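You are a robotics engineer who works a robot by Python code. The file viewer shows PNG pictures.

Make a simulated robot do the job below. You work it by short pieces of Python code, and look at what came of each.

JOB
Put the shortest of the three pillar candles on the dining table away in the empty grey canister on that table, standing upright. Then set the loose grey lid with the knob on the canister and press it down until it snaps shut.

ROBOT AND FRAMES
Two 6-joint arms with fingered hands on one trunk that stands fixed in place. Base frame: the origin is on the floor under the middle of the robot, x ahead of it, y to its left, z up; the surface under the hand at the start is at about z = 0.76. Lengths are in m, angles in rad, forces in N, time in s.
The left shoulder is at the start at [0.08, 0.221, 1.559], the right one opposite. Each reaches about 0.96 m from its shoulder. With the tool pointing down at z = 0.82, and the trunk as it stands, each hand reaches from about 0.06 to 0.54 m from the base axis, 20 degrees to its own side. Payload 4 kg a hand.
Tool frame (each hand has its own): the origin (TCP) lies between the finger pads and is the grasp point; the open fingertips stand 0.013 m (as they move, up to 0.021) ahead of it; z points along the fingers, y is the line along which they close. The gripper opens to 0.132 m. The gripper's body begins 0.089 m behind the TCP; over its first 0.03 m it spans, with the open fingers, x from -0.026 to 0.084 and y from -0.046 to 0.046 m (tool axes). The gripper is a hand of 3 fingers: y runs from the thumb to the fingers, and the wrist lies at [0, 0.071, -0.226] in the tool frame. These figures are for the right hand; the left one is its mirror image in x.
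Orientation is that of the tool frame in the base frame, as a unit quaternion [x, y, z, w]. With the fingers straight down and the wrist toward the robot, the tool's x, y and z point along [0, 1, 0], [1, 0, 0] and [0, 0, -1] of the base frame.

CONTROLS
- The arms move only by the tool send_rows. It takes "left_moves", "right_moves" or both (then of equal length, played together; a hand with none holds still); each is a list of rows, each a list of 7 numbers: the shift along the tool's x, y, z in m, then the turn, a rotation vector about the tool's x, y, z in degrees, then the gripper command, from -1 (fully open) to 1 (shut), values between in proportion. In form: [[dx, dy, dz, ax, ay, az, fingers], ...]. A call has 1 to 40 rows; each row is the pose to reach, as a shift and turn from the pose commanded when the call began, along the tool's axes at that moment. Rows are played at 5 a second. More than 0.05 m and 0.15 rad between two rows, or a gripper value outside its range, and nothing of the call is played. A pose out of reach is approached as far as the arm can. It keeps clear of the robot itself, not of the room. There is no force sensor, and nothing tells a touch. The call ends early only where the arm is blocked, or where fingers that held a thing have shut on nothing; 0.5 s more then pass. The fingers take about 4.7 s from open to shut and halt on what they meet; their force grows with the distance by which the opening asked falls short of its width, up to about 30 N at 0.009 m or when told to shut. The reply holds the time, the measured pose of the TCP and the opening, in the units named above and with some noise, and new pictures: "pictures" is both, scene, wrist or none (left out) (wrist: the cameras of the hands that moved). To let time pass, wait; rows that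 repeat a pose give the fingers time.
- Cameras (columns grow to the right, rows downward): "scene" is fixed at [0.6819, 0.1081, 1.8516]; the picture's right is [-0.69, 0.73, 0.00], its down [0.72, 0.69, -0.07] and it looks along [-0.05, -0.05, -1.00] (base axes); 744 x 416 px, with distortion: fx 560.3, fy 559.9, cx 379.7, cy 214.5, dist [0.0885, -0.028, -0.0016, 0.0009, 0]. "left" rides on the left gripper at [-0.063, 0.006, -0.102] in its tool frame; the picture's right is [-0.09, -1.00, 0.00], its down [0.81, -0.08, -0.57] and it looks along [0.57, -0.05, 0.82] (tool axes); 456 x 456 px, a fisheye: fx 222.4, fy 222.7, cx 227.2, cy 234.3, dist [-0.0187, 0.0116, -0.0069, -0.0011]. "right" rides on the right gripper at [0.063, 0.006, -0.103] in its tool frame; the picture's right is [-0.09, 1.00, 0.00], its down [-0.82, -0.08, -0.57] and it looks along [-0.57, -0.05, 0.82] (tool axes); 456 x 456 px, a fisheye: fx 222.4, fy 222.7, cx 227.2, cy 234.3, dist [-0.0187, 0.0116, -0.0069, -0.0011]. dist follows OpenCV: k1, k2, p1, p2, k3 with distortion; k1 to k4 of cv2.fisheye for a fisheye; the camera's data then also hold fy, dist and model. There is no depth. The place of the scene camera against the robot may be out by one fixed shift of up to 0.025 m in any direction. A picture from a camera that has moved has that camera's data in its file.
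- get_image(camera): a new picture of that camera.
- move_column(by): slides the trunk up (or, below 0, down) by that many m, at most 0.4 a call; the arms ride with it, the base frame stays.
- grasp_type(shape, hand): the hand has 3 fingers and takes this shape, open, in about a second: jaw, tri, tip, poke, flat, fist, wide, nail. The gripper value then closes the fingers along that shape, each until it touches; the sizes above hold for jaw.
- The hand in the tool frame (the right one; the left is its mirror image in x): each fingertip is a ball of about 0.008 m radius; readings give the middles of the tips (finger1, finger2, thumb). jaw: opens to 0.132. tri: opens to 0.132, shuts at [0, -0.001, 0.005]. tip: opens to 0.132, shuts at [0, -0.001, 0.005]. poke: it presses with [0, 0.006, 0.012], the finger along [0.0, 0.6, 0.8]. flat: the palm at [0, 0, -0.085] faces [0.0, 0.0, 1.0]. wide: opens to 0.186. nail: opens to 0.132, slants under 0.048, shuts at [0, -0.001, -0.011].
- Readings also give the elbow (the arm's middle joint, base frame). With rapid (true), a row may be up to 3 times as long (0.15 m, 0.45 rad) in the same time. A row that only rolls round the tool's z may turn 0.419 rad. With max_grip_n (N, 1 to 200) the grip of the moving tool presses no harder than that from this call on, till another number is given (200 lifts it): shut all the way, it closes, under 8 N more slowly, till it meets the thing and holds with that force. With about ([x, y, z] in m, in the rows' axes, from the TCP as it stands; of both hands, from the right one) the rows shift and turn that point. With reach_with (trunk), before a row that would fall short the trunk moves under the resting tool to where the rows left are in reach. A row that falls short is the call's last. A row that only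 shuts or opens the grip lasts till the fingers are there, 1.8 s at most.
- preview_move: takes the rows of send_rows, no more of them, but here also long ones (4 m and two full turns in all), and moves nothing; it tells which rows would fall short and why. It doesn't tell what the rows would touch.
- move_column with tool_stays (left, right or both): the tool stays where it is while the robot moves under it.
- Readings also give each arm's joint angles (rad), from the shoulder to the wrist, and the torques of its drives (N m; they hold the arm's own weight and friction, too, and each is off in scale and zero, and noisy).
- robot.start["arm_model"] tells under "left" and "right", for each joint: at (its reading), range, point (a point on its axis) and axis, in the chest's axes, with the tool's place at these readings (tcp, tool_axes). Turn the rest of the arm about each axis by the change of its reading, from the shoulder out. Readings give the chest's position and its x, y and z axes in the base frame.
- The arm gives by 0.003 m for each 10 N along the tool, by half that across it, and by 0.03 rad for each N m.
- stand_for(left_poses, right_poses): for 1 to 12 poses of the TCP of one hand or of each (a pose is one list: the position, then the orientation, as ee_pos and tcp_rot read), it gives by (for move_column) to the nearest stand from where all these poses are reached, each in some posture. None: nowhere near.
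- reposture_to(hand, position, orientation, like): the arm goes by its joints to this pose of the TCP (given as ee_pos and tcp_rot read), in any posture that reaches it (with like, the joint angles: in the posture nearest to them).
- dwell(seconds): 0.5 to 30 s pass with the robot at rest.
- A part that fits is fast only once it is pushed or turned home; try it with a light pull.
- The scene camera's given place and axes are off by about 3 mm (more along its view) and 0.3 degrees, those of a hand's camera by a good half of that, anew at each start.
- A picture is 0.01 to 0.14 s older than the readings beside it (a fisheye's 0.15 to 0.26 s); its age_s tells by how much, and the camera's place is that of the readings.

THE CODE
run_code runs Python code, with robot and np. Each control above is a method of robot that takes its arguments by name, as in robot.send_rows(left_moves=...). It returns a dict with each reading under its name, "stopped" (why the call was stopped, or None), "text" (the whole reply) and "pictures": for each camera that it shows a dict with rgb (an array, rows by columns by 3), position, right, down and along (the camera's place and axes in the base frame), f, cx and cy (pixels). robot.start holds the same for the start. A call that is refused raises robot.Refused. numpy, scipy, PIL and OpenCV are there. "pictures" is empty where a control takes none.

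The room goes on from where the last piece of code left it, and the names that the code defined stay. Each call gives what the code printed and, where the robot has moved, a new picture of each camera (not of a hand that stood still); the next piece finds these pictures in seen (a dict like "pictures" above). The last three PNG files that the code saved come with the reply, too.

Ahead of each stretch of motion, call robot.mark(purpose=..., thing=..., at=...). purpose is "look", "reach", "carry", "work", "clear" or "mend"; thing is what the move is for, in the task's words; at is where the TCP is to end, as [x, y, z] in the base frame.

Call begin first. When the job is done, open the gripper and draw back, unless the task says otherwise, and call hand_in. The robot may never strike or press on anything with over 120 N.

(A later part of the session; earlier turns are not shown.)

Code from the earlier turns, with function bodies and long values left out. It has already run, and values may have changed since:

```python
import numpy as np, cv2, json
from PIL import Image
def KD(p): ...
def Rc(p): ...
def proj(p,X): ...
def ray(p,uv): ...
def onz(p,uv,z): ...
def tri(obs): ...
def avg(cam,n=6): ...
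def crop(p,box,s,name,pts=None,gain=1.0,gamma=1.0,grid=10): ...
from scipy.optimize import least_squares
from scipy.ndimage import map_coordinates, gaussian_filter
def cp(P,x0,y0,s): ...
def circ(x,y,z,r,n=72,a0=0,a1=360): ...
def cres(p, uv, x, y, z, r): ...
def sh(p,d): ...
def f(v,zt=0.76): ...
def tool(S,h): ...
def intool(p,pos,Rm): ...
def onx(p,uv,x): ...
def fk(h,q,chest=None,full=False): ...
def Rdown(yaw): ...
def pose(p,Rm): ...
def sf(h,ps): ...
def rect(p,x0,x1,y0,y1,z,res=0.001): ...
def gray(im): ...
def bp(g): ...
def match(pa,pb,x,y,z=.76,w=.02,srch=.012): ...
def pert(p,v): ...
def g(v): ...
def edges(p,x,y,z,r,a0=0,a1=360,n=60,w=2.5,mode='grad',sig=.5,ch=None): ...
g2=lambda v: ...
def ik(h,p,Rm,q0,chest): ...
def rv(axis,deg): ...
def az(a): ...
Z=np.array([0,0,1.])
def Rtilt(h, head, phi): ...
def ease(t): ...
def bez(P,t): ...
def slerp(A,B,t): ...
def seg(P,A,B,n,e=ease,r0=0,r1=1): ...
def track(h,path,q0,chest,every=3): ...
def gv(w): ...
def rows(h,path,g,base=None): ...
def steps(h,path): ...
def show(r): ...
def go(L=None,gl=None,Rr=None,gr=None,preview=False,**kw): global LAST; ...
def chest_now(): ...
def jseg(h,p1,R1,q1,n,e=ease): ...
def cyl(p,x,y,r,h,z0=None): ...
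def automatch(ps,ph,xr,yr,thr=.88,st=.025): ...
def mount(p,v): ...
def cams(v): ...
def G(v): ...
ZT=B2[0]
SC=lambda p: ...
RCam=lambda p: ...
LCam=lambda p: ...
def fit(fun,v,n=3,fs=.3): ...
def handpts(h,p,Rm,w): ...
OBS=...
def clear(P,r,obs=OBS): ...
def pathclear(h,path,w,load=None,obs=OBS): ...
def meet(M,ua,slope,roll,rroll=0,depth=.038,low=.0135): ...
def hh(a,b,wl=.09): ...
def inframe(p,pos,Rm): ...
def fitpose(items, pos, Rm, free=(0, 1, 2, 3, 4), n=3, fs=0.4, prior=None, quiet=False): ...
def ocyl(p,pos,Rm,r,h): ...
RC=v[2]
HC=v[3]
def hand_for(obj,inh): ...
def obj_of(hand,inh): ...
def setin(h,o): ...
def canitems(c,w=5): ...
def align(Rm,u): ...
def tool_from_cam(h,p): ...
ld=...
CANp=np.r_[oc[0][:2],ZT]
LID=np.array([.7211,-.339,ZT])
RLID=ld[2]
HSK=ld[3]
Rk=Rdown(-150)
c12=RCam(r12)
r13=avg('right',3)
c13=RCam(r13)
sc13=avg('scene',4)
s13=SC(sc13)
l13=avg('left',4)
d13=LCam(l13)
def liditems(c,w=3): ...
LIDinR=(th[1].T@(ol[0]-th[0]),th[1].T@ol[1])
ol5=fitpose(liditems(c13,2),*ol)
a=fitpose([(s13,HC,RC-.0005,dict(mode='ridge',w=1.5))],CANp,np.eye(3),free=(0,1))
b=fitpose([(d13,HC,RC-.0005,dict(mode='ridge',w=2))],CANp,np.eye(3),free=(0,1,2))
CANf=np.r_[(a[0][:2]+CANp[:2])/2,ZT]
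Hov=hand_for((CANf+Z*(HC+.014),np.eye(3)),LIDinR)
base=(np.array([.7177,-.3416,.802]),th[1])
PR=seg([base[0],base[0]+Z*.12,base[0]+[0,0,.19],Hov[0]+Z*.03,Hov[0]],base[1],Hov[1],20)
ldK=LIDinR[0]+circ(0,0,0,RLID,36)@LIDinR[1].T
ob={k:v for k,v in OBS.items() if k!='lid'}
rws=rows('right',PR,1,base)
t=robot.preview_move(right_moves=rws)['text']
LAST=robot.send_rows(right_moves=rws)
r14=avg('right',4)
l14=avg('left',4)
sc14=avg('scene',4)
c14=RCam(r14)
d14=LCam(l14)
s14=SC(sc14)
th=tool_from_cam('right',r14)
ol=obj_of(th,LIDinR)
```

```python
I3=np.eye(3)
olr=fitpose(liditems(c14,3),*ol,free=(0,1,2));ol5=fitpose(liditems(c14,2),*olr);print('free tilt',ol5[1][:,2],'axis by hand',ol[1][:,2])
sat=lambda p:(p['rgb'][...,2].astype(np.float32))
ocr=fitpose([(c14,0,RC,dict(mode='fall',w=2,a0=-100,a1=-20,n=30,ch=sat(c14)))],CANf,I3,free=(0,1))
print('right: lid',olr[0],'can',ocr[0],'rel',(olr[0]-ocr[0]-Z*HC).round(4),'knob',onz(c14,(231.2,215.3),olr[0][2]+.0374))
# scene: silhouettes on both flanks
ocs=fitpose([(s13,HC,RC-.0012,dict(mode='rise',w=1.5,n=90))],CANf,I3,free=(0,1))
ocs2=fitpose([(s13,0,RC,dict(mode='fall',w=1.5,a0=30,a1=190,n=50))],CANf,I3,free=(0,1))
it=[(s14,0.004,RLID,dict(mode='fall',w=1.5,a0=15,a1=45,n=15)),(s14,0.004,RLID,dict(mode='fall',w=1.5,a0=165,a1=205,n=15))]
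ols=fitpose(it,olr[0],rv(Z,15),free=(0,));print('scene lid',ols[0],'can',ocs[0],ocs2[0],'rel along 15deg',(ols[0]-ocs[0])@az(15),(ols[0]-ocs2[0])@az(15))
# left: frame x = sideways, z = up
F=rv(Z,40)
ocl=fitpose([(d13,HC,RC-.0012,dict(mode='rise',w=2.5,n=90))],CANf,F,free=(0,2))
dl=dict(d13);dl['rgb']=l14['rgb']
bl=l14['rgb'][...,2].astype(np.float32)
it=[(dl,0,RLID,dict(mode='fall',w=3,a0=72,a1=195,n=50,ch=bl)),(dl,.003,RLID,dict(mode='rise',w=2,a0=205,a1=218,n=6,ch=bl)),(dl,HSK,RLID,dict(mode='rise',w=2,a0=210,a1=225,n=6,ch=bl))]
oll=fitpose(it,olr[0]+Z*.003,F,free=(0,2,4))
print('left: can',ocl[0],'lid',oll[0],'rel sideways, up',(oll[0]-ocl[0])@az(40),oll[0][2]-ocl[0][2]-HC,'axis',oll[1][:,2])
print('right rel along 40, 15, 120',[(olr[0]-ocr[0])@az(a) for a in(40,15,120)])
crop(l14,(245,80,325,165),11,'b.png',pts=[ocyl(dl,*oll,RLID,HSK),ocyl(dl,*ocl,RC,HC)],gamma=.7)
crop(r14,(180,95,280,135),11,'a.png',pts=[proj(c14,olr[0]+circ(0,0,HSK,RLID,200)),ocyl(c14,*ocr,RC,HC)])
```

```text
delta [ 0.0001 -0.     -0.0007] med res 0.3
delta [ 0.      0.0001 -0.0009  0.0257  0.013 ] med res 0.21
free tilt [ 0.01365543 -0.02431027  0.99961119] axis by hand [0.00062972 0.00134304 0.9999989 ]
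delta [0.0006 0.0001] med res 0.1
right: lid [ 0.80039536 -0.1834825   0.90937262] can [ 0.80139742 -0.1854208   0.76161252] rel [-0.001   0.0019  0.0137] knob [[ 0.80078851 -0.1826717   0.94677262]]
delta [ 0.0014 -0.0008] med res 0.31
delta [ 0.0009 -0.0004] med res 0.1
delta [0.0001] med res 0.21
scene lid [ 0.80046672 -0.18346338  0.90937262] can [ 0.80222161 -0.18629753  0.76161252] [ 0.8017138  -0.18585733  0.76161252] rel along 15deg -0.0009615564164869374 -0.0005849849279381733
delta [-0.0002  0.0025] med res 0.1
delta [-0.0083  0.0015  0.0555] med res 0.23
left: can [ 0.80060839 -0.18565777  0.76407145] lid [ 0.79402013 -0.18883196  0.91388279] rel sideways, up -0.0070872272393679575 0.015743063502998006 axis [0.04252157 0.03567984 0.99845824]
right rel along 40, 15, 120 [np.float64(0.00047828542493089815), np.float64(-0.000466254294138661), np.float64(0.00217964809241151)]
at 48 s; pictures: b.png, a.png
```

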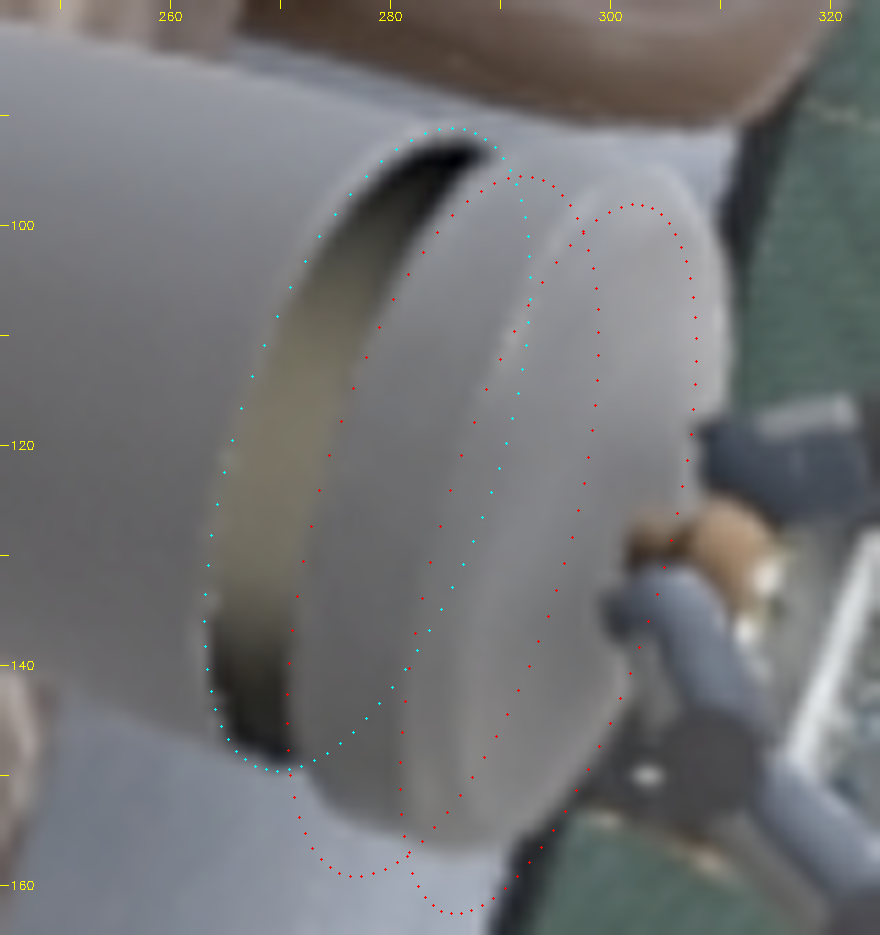

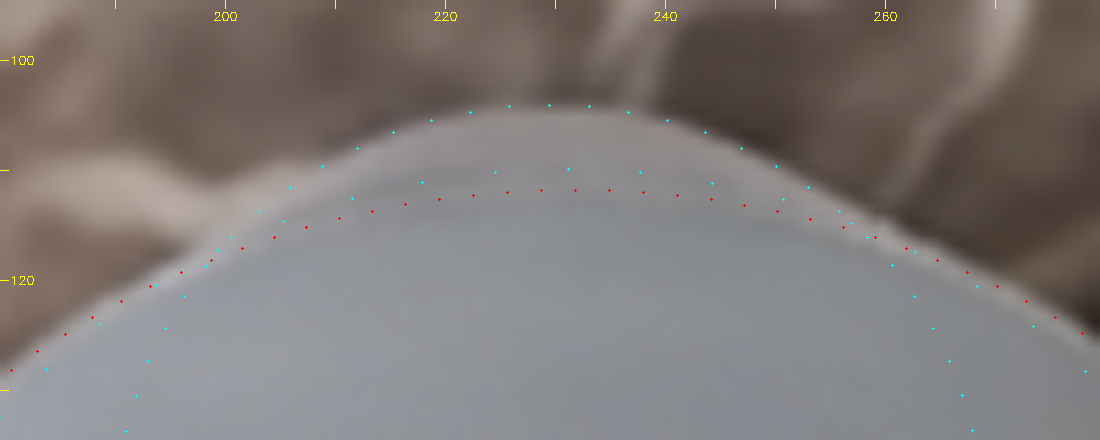

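```python
Rt=th[1]
def rel(ds,g=1): return [list(map(float,np.r_[Rt.T@np.array(d),0,0,0,g])) for d in ds]
cx,cy=.0011,-.0017
LAST=robot.send_rows(right_moves=rel([(cx*.6,cy*.6,-.002),(cx,cy,-.005),(cx,cy,-.009),(cx,cy,-.013),(cx,cy,-.017),(cx,cy,-.021),(cx,cy,-.024)]));show(LAST)
def look():
    global rN,lN,scN
    rN=avg('right',3);lN=avg('left',3);scN=avg('scene',2);c=RCam(rN);th=tool_from_cam('right',rN)
    o=fitpose(liditems(c,4),*obj_of(th,LIDinR),free=(0,1,2),n=4);o5=fitpose(liditems(c,2),*o,quiet=True)
    k=fitpose([(c,0,RC,dict(mode='fall',w=2,a0=-95,a1=-25,n=30,ch=sat(c)))],ocr[0],I3,free=(0,1),quiet=True)
    ks=fitpose([(SC(scN),0,RC,dict(mode='fall',w=1.5,a0=30,a1=190,n=50))],ocs2[0],I3,free=(0,1),quiet=True)
    print('tcp',th[0].round(4),'lid',o[0].round(4),'tilt',o5[1][:2,2].round(3),'rel',(o[0]-k[0]-Z*HC).round(4),'can scene shift',(ks[0]-ocs2[0]).round(4))
    dl=dict(d13);dl['rgb']=lN['rgb']
    crop(lN,(185,65,325,170),8,'b.png',gamma=.7)
    crop(rN,(130,90,330,290),4,'a.png',pts=[ocyl(c,*o,RLID,HSK)])
    return o
o=look()
```

```text
t 49.4 stopped None chest [0.0049, -0.0015, 1.3595]
left [0.5906, -0.0233, 0.9868] [-0.377, 0.804, -0.44, 0.133] w 0.0897 q [-0.237, -0.037, 0.0, 1.946, 1.155, -0.557, 2.21] tq [1.07, 7.63, -0.75, 7.64, 0.64, 0.81, 0.21] tips [[-0.0122, 0.0514, 0.0055], [0.0129, 0.0522, 0.005], [-0.0001, -0.054, 0.0042]]
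right [0.805, -0.1844, 0.9274] [0.866, -0.5, -0.002, -0.001] w 0.0134 q [0.0, 0.899, 0.0, 0.782, 0.377, -1.079, 2.543] tq [2.39, 24.23, 2.13, 8.62, 0.4, 0.54, 0.06] tips [[0.0124, 0.0141, 0.0047], [-0.0116, 0.0137, 0.0044], [0.0004, -0.0146, 0.0048]]
delta [-0.0002 -0.     -0.0004] med res 0.4
tcp [ 0.8049 -0.1844  0.9273] lid [ 0.8004 -0.1869  0.8851] tilt [ 0.025 -0.021] rel [-0.     -0.0004 -0.0106] can scene shift [ 0.0001 -0.      0.    ]
at 49 s; pictures: scene, right, b.png, a.png
```

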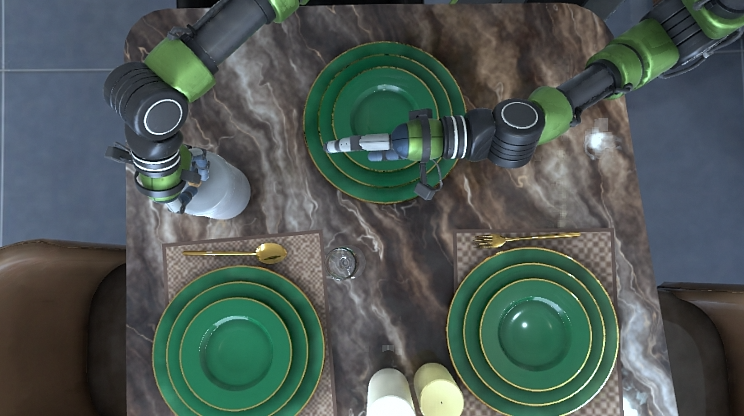

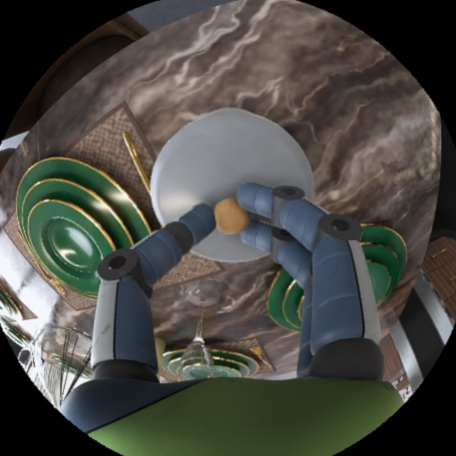

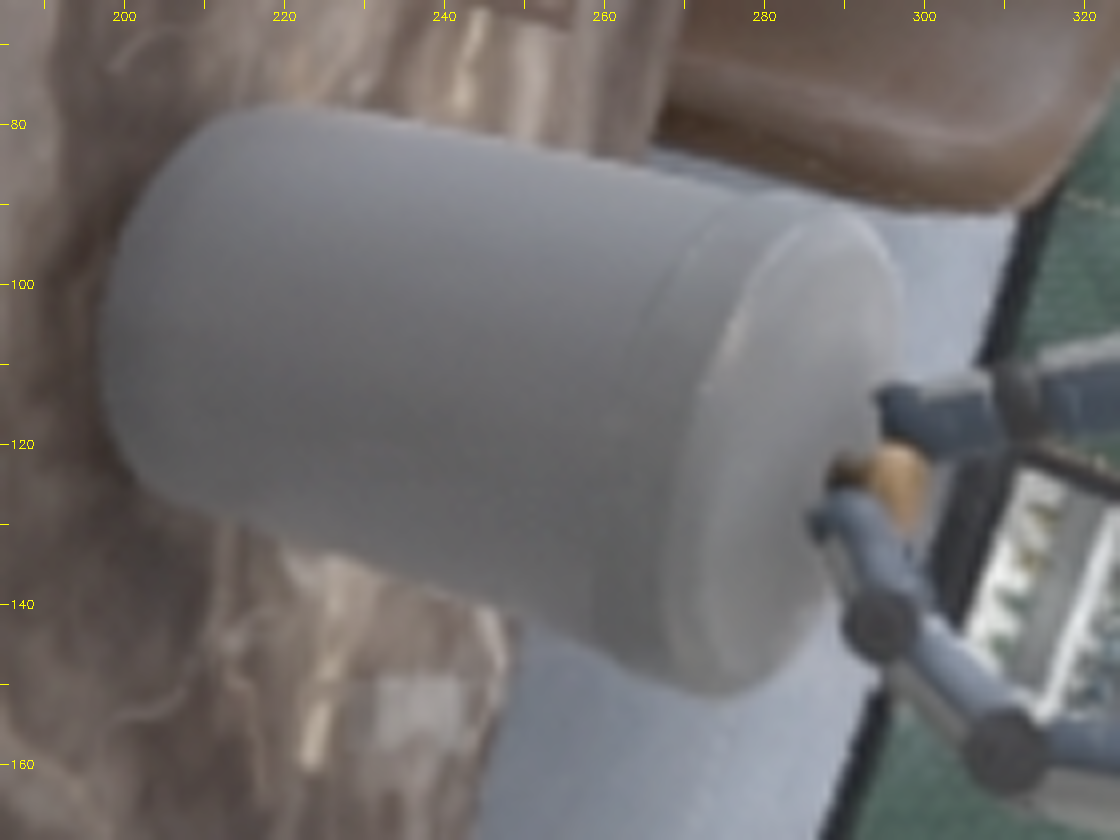

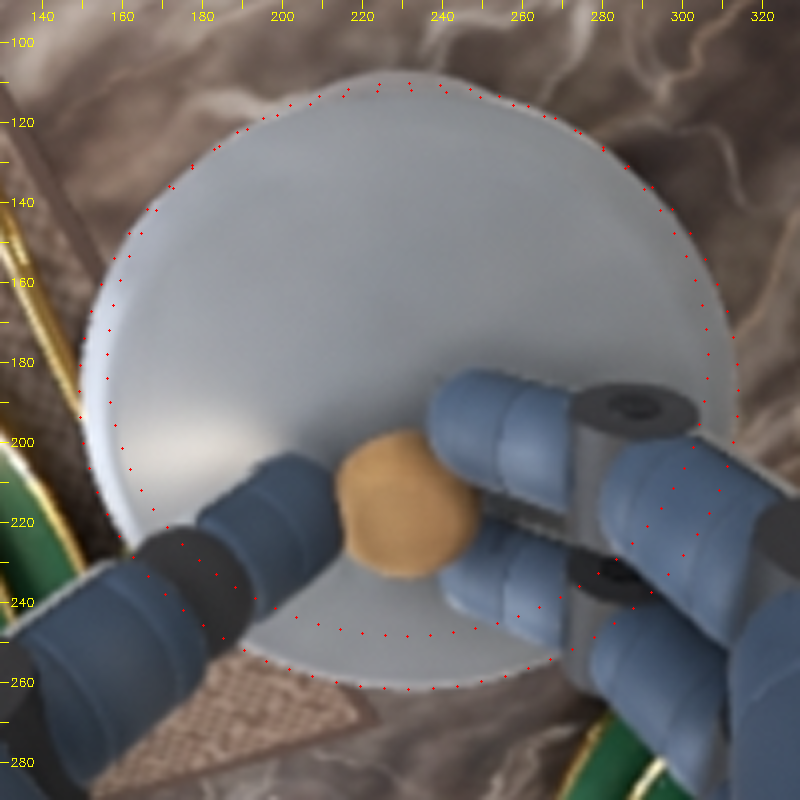

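```python
TQ0=np.array([2.5,24.0,0,8.85,.37,.45,.1])
def force(r=None):
    r=r or LAST;q=np.array(r['right_joint angles']);P=fk('right',q,chest_now())[0]
    Jz=np.array([(fk('right',q+1e-4*np.eye(7)[i],chest_now())[0]-P)[2]/1e-4 for i in(1,3)])
    d=(TQ0-np.array(r['right_joint torques']))[[1,3]];print('press force by j2, j4',(d/Jz).round(1))
robot.mark(purpose='work',thing='grey lid: press it down until it snaps shut',at=[.805,-.184,.918])
LAST=robot.send_rows(right_moves=rel([(0,0,-z) for z in(.002,.004,.006,.008,.010,.012)]),max_grip_n=22);show(LAST);force();DZ=.012
o=look()
```

```text
t 51.0 stopped None chest [0.0016, 0.0012, 1.3591]
left [0.5901, -0.0231, 0.9873] [-0.377, 0.804, -0.44, 0.134] w 0.0897 q [-0.237, -0.035, 0.0, 1.943, 1.157, -0.557, 2.208] tq [1.23, 8.29, -1.0, 7.3, 0.69, 0.8, 0.18] tips [[-0.0122, 0.0514, 0.0055], [0.0129, 0.0522, 0.005], [-0.0001, -0.054, 0.0042]]
right [0.8071, -0.1839, 0.9221] [0.866, -0.5, 0.0, -0.003] w 0.0152 q [0.0, 0.906, 0.0, 0.749, 0.382, -1.051, 2.531] tq [2.22, 19.22, 1.38, 5.7, 0.09, 0.57, 0.0] tips [[0.0114, 0.015, 0.0046], [-0.0116, 0.0162, 0.004], [-0.0001, -0.0132, 0.0025]]
press force by j2, j4 [6.6 7.7]
delta [-0.0008  0.0001  0.0013] med res 0.38
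tcp [ 0.8057 -0.1841  0.922 ] lid [ 0.8008 -0.1864  0.8815] tilt [ 0.016 -0.026] rel [-0.0005  0.0003 -0.0142] can scene shift [ 0.0004 -0.      0.    ]
at 51 s; pictures: scene, right, b.png, a.png
```

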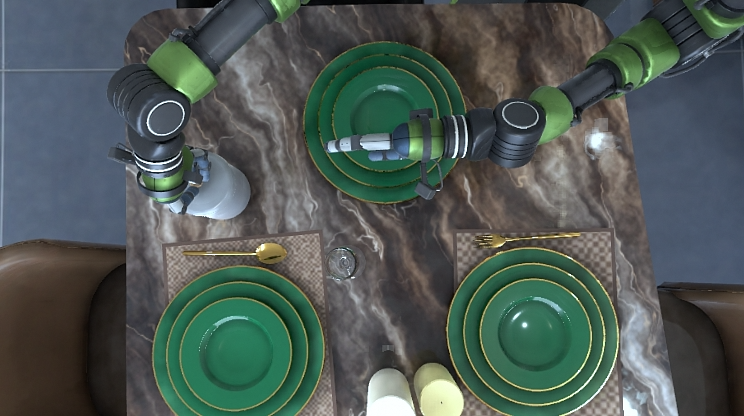

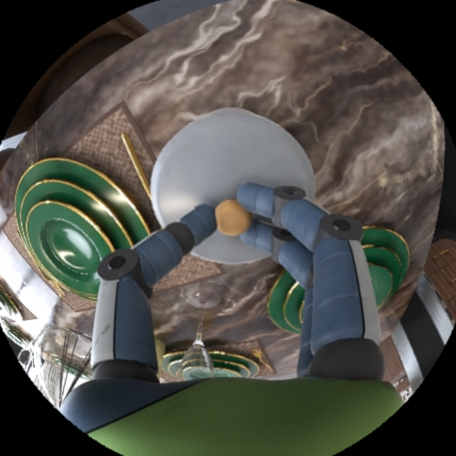

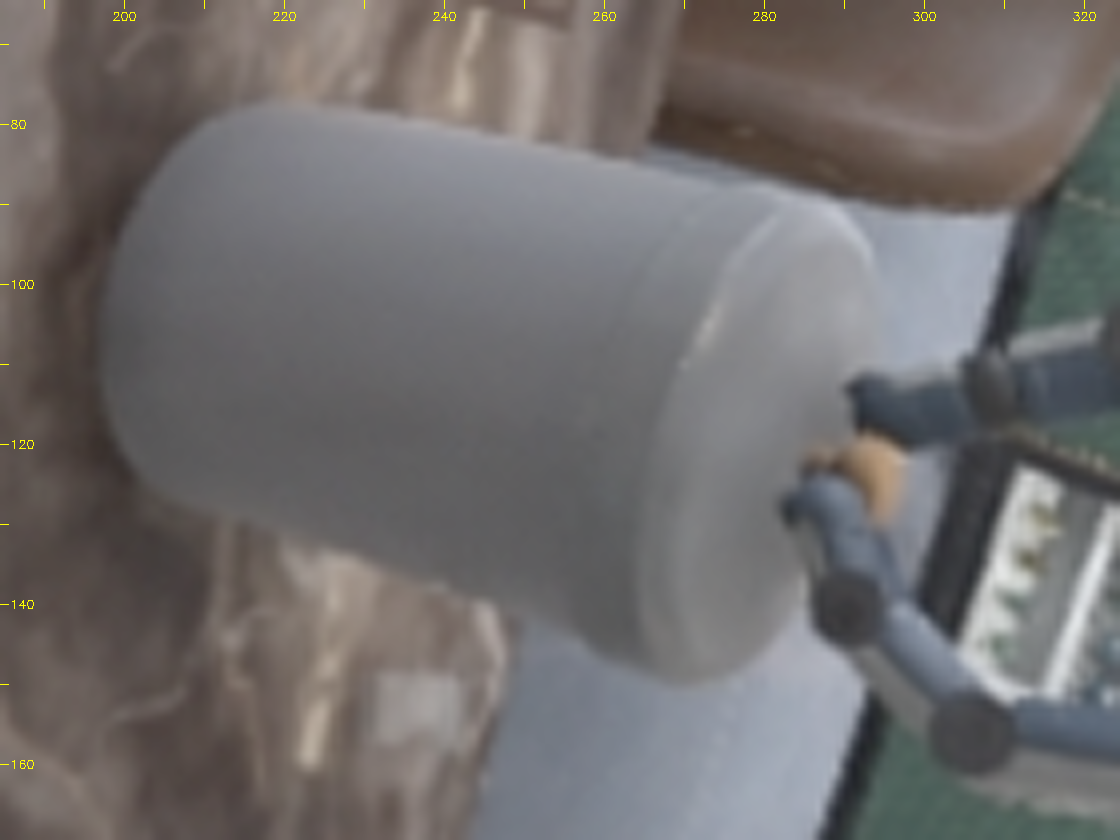

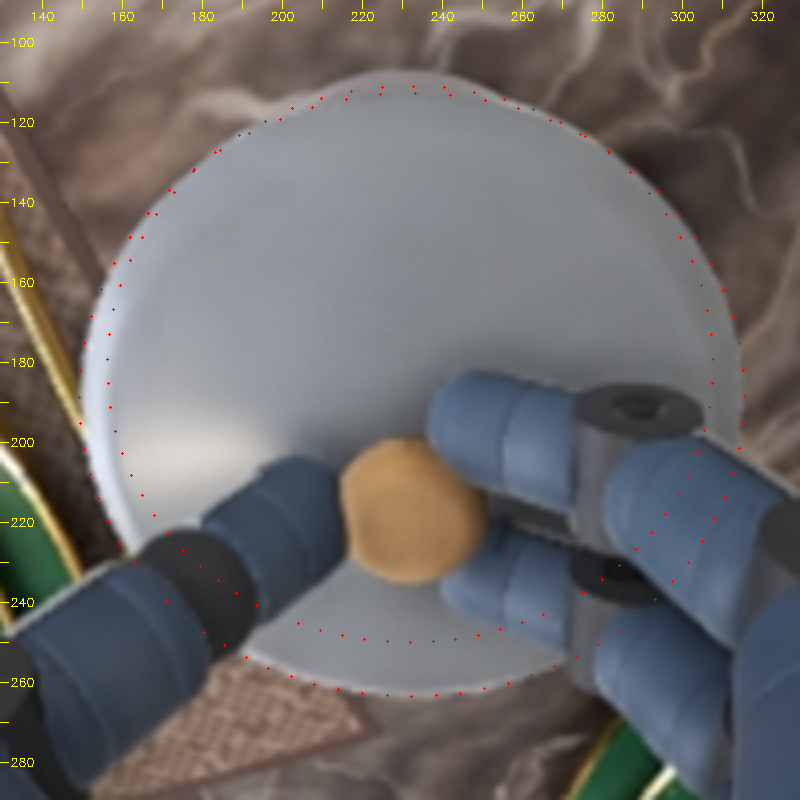

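```python
l15=lN
LAST=robot.send_rows(right_moves=rel([(-z*.08,0,-z) for z in(.0025,.005,.0075,.010,.012)]));show(LAST);force();DZ+=.012
o=look()
```

```text
t 52.2 stopped None chest [-0.0008, 0.0006, 1.3596]
left [0.5885, -0.0231, 0.9881] [-0.376, 0.804, -0.441, 0.134] w 0.0897 q [-0.236, -0.033, 0.0, 1.939, 1.161, -0.559, 2.204] tq [1.3, 8.15, -0.86, 7.2, 0.72, 0.74, 0.17] tips [[-0.0122, 0.0514, 0.0055], [0.0129, 0.0522, 0.005], [-0.0001, -0.054, 0.0042]]
right [0.8073, -0.1833, 0.9193] [0.866, -0.5, 0.004, -0.004] w 0.0164 q [0.0, 0.913, 0.0, 0.723, 0.387, -1.03, 2.522] tq [1.86, 8.15, 1.0, -0.95, -0.46, -0.15, 0.01] tips [[0.0114, 0.015, 0.0046], [-0.0116, 0.0162, 0.004], [0.0003, -0.012, 0.0019]]
press force by j2, j4 [21.8 24.1]
delta [-0.0014 -0.0004  0.0033] med res 0.41
tcp [ 0.8066 -0.1832  0.9196] lid [ 0.8012 -0.1859  0.8809] tilt [ 0.013 -0.025] rel [-0.0004  0.0002 -0.0147] can scene shift [0.0004 0.     0.    ]
at 52 s; pictures: scene, b.png, a.png
```

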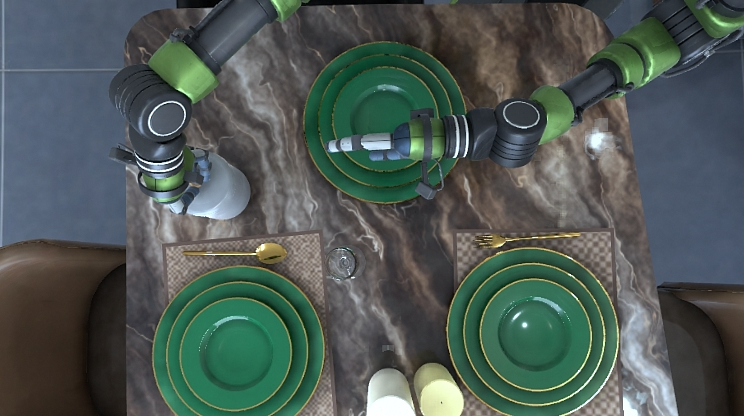

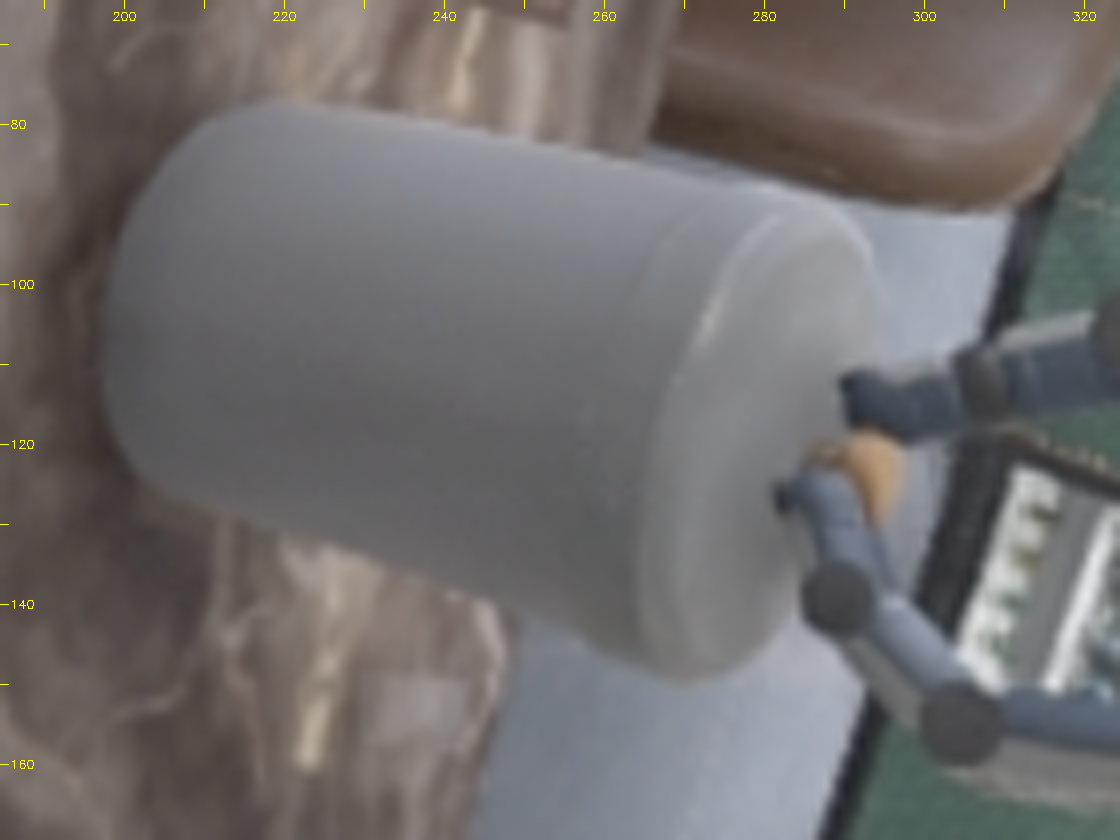

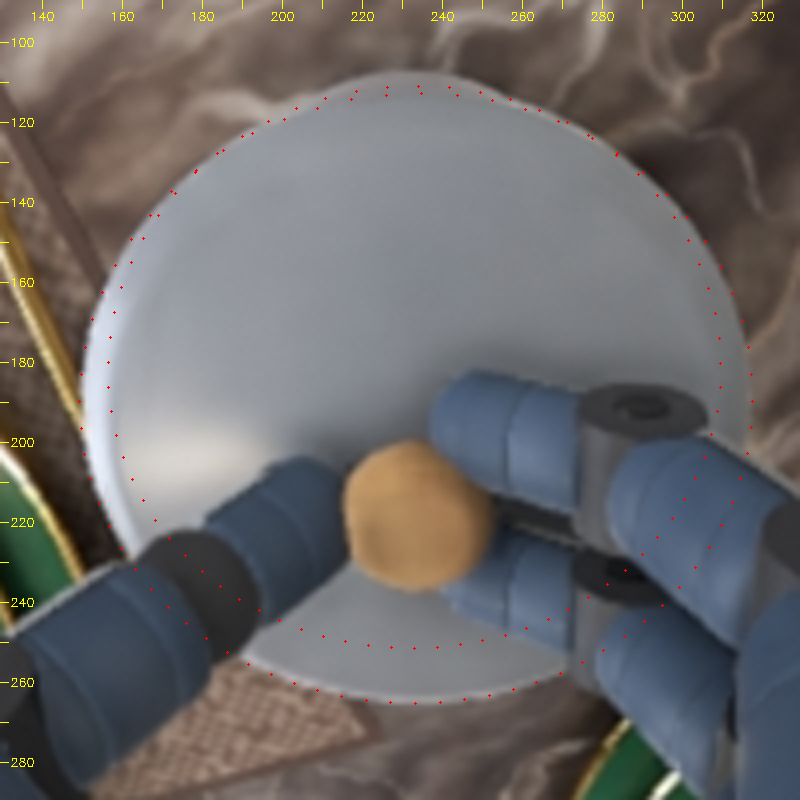

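```python
LAST=robot.send_rows(right_moves=rel([(-z*.08,0,-z) for z in(.0025,.005,.0075,.010)]));show(LAST);force();DZ+=.010
o=look()
```

```text
t 53.4 stopped None chest [-0.0051, -0.0001, 1.3601]
left [0.5868, -0.0225, 0.9882] [-0.376, 0.803, -0.441, 0.136] w 0.0897 q [-0.236, -0.033, 0.0, 1.937, 1.161, -0.559, 2.204] tq [0.9, 7.44, -0.82, 7.44, 0.64, 0.81, 0.24] tips [[-0.0122, 0.0514, 0.0055], [0.0129, 0.0522, 0.005], [-0.0001, -0.054, 0.0042]]
right [0.807, -0.1836, 0.9202] [0.865, -0.501, 0.006, -0.003] w 0.0174 q [-0.002, 0.927, 0.0, 0.686, 0.389, -1.011, 2.515] tq [1.48, -1.65, 1.4, -6.93, -0.66, -0.38, -0.17] tips [[0.0119, 0.0157, 0.0037], [-0.0121, 0.0149, 0.0023], [0.0003, -0.012, 0.0019]]
press force by j2, j4 [35.2 38.8]
delta [-0.0014 -0.0004  0.0039] med res 0.42
tcp [ 0.8061 -0.1834  0.9195] lid [ 0.8009 -0.1863  0.8816] tilt [ 0.006 -0.03 ] rel [-0.0002  0.0002 -0.0141] can scene shift [0.0005 0.     0.    ]
at 53 s; pictures: scene, b.png, a.png
```

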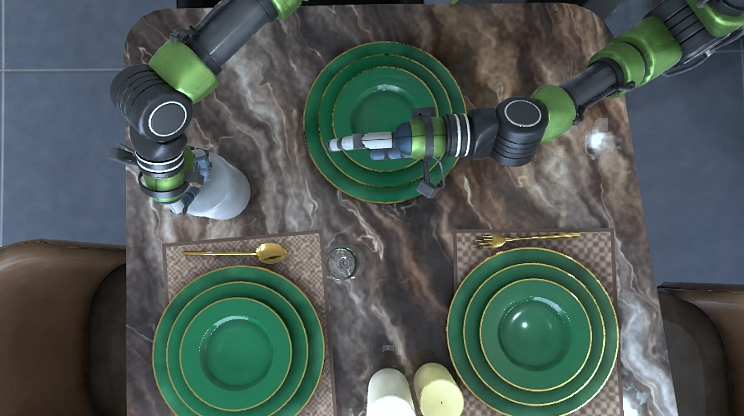

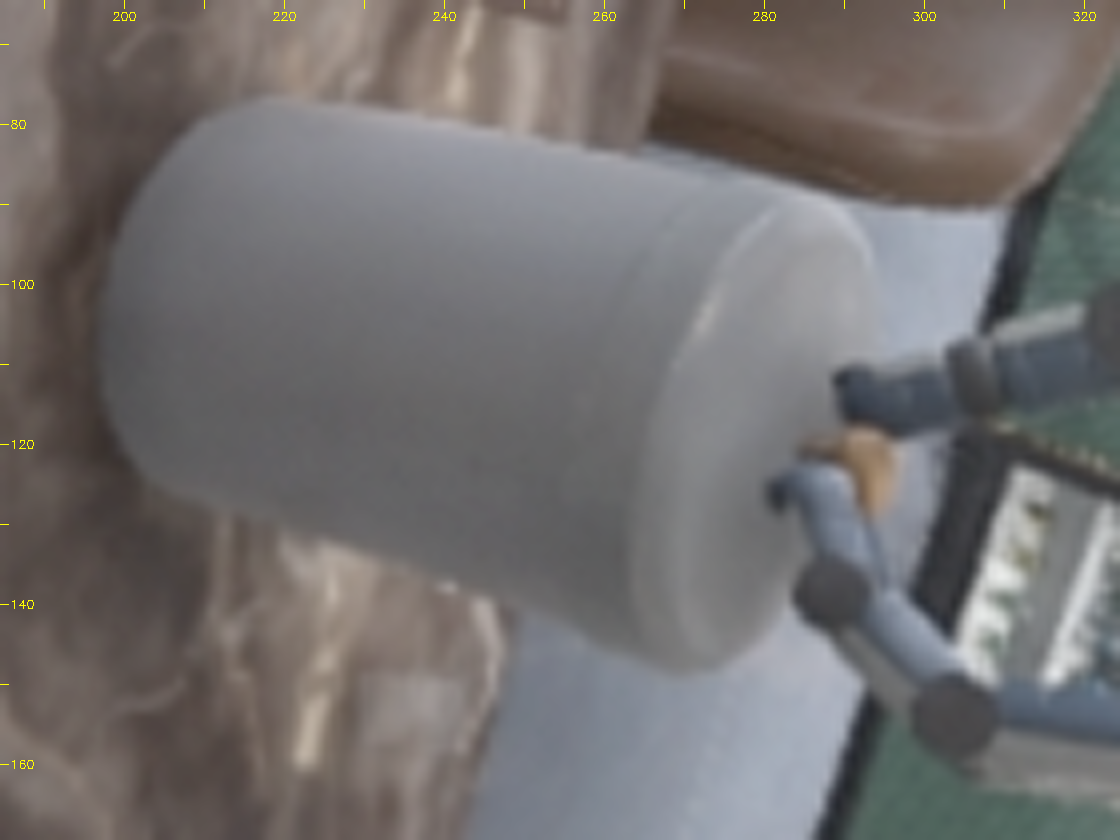

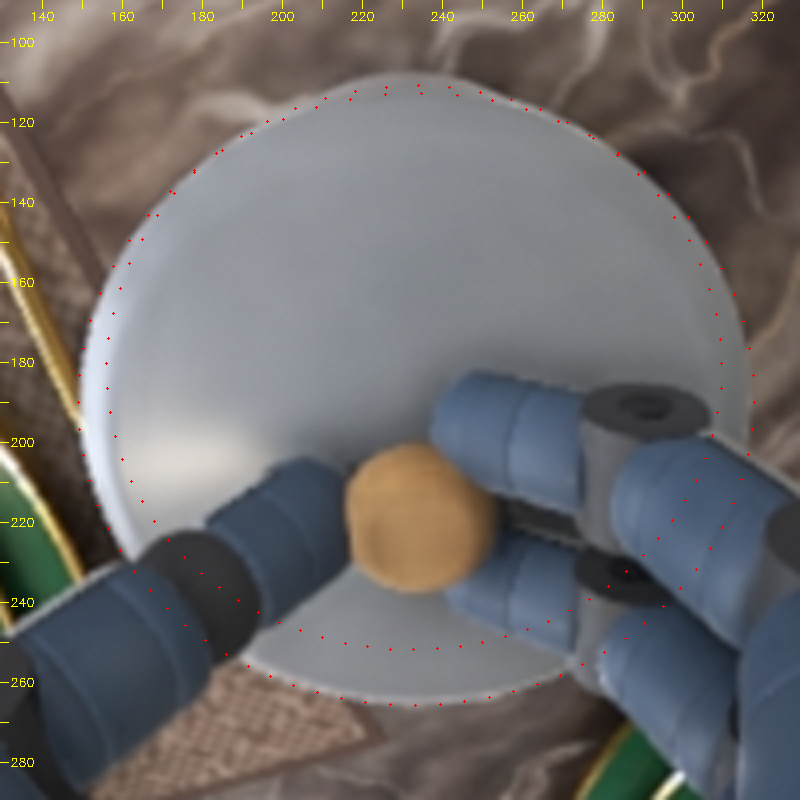

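```python
robot.mark(purpose='work',thing='grey lid: check the snap with a light pull',at=[.805,-.184,.928])
zs=.0365*ease(np.arange(1,9)/8)
LAST=robot.send_rows(right_moves=rel([(.0018*min(z/.022,1),0,z) for z in zs]));show(LAST);force()
o=look()
A=l15['rgb'][65:170,185:325];B=lN['rgb'][65:170,185:325]
Image.fromarray(np.vstack([cv2.resize((255*(x/255.)**.7).astype(np.uint8),None,fx=6,fy=6,interpolation=cv2.INTER_CUBIC) for x in(A,B)])).save('c.png')
def shift(a,b,box):
    x0,y0,x1,y1=box;ga=gaussian_filter(gray(a['rgb']),.7);gb=gaussian_filter(gray(b['rgb']),.7);Y,X=np.mgrid[y0:y1,x0:x1]
    f=lambda v:(map_coordinates(gb,[Y+v[1],X+v[0]],order=3)*v[2]+v[3]-ga[y0:y1,x0:x1]).ravel()
    return least_squares(f,[1,.3,1,0],diff_step=1e-2).x[:2].round(2)
for n,b in dict(table=(170,135,215,175),foot=(193,92,206,118),lidtop=(283,90,300,106)).items(): print(n,shift(l15,lN,b))
```

```text
t 55.3 stopped None chest [0.0044, 0.0001, 1.3586]
left [0.5905, -0.0243, 0.9868] [-0.377, 0.804, -0.44, 0.134] w 0.0897 q [-0.237, -0.037, 0.0, 1.948, 1.154, -0.559, 2.211] tq [1.04, 7.92, -0.88, 7.38, 0.71, 0.82, 0.18] tips [[-0.0122, 0.0514, 0.0055], [0.0129, 0.0522, 0.005], [-0.0001, -0.054, 0.0042]]
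right [0.8065, -0.184, 0.9306] [0.866, -0.5, -0.002, -0.002] w 0.0154 q [0.0, 0.897, 0.0, 0.792, 0.375, -1.086, 2.548] tq [2.41, 24.36, 1.45, 8.41, 0.21, 0.17, 0.23] tips [[0.0118, 0.015, 0.0049], [-0.0124, 0.0151, 0.0048], [0.0003, -0.012, 0.0019]]
press force by j2, j4 [-0.5  1.1]
delta [-0.0016 -0.0005  0.0015] med res 0.41
tcp [ 0.8063 -0.1838  0.9291] lid [ 0.8005 -0.1866  0.8888] tilt [ 0.024 -0.025] rel [-0.0011 -0.0004 -0.0069] can scene shift [-0.0002 -0.0004  0.    ]
table [-0.06  0.21]
foot [-0.17  0.33]
lidtop [2.26 0.43]
at 55 s; pictures: scene, right, left, b.png, a.png, c.png
```

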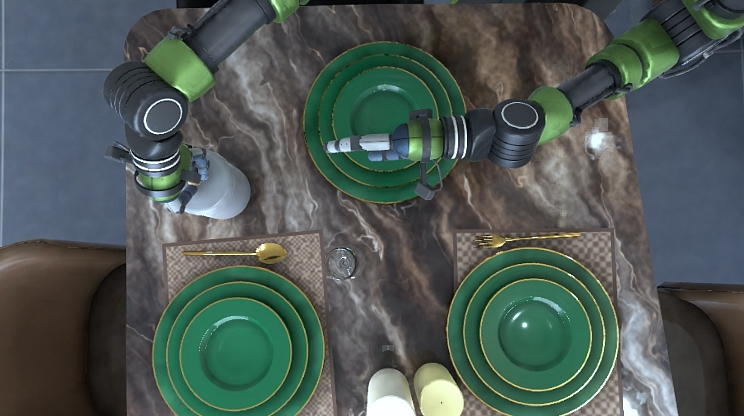

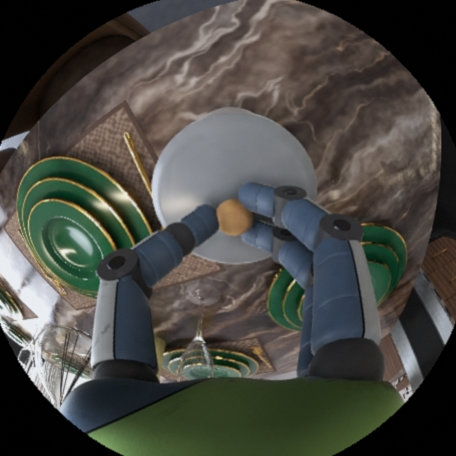

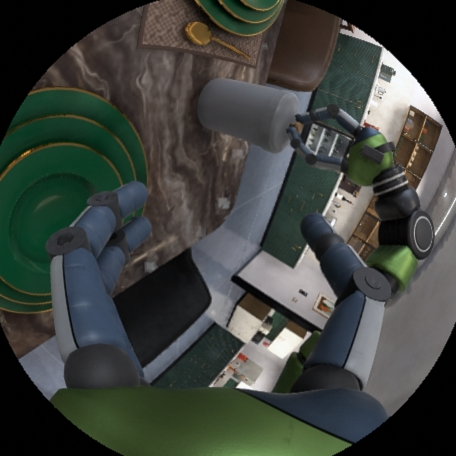

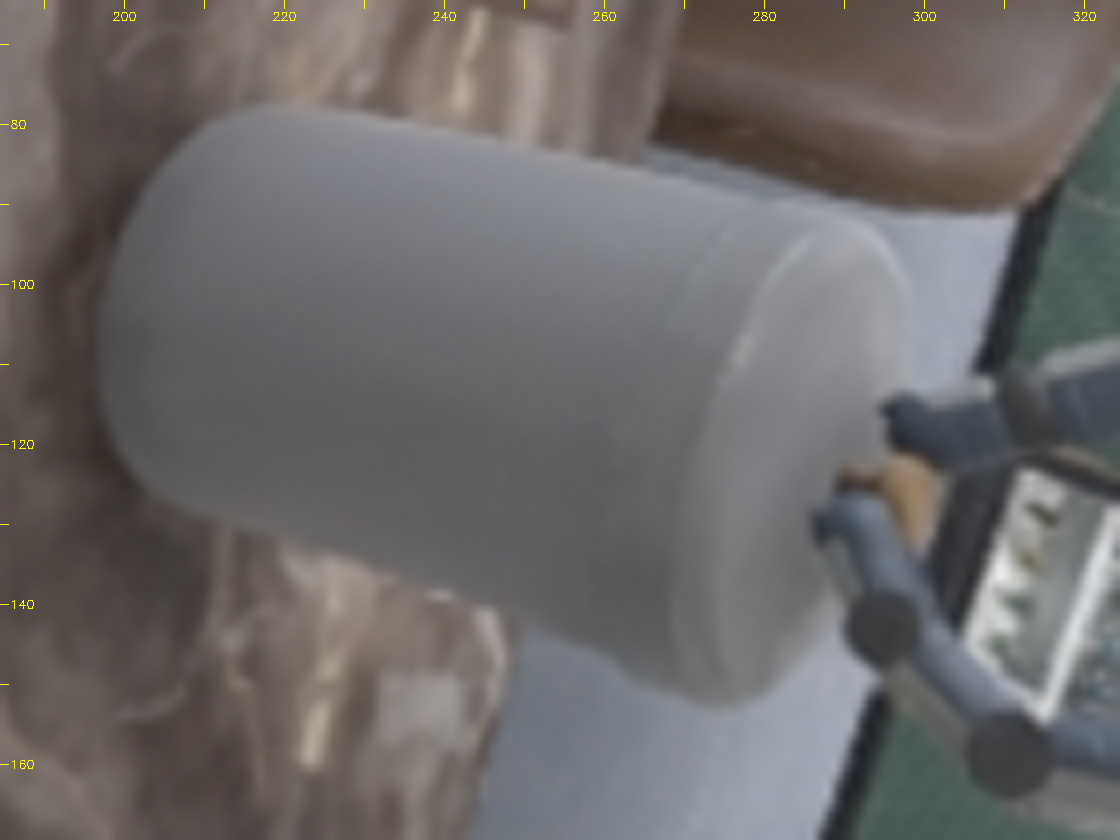

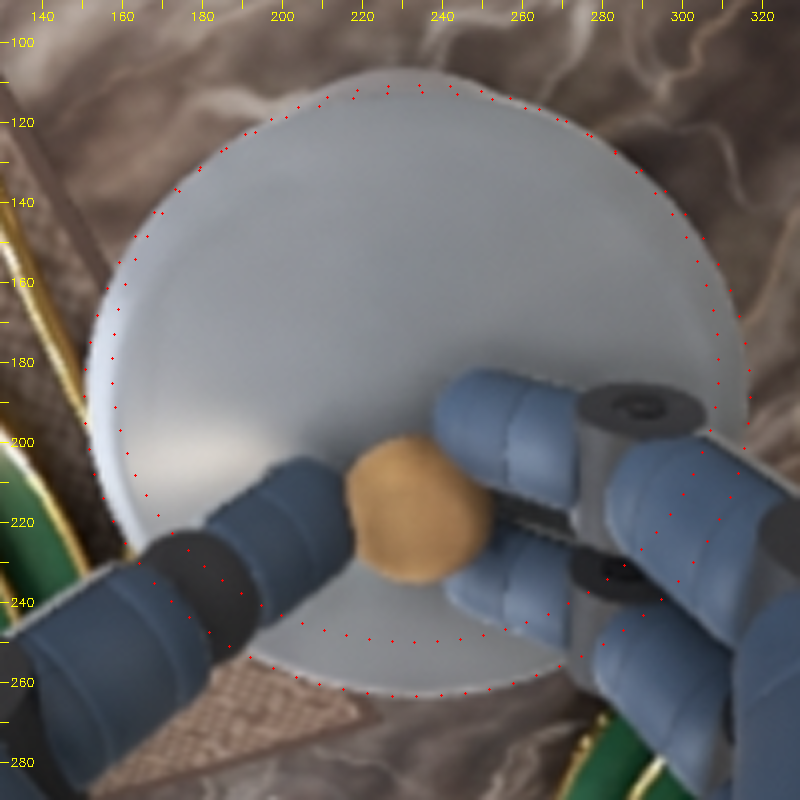

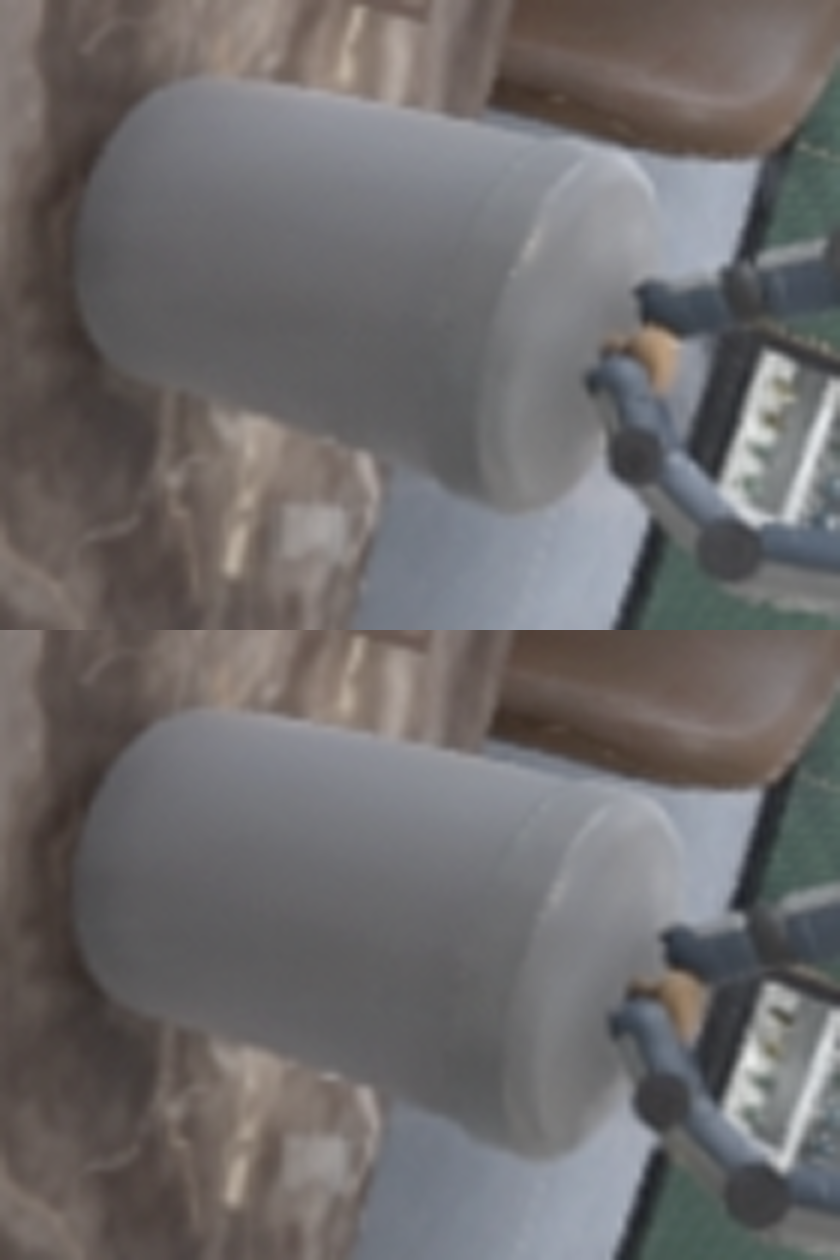

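```python
l16=lN
robot.mark(purpose='mend',thing='grey lid: came free at the pull, lift it clear and set it on again',at=[.806,-.184,.958])
zs=.030*ease(np.arange(1,6)/5)
LAST=robot.send_rows(right_moves=rel([(.0007*z/.03,.0003*z/.03,z) for z in zs]));show(LAST);force()
o=look()
```

```text
t 56.7 stopped None chest [0.0043, -0.0001, 1.3586]
left [0.5907, -0.0242, 0.9866] [-0.377, 0.804, -0.44, 0.134] w 0.0897 q [-0.237, -0.037, 0.0, 1.946, 1.155, -0.559, 2.21] tq [1.01, 7.76, -0.81, 7.58, 0.63, 0.86, 0.21] tips [[-0.0122, 0.0514, 0.0055], [0.0129, 0.0522, 0.005], [-0.0001, -0.054, 0.0042]]
right [0.806, -0.1843, 0.9593] [0.866, -0.5, -0.002, -0.002] w 0.0153 q [-0.002, 0.906, 0.0, 0.864, 0.36, -1.161, 2.581] tq [2.16, 24.76, 1.66, 9.41, 0.1, 0.36, 0.17] tips [[0.0118, 0.015, 0.0049], [-0.0124, 0.0151, 0.0048], [0.0003, -0.012, 0.0019]]
press force by j2, j4 [-1.1 -1.4]
delta [-0.0023 -0.0008  0.0013] med res 0.59
tcp [ 0.8061 -0.1824  0.9614] lid [ 0.7995 -0.1856  0.9209] tilt [ 0.038 -0.014] rel [-0.0012  0.0003  0.0252] can scene shift [-0.0003 -0.0004  0.    ]
at 57 s; pictures: scene, right, b.png, a.png
```

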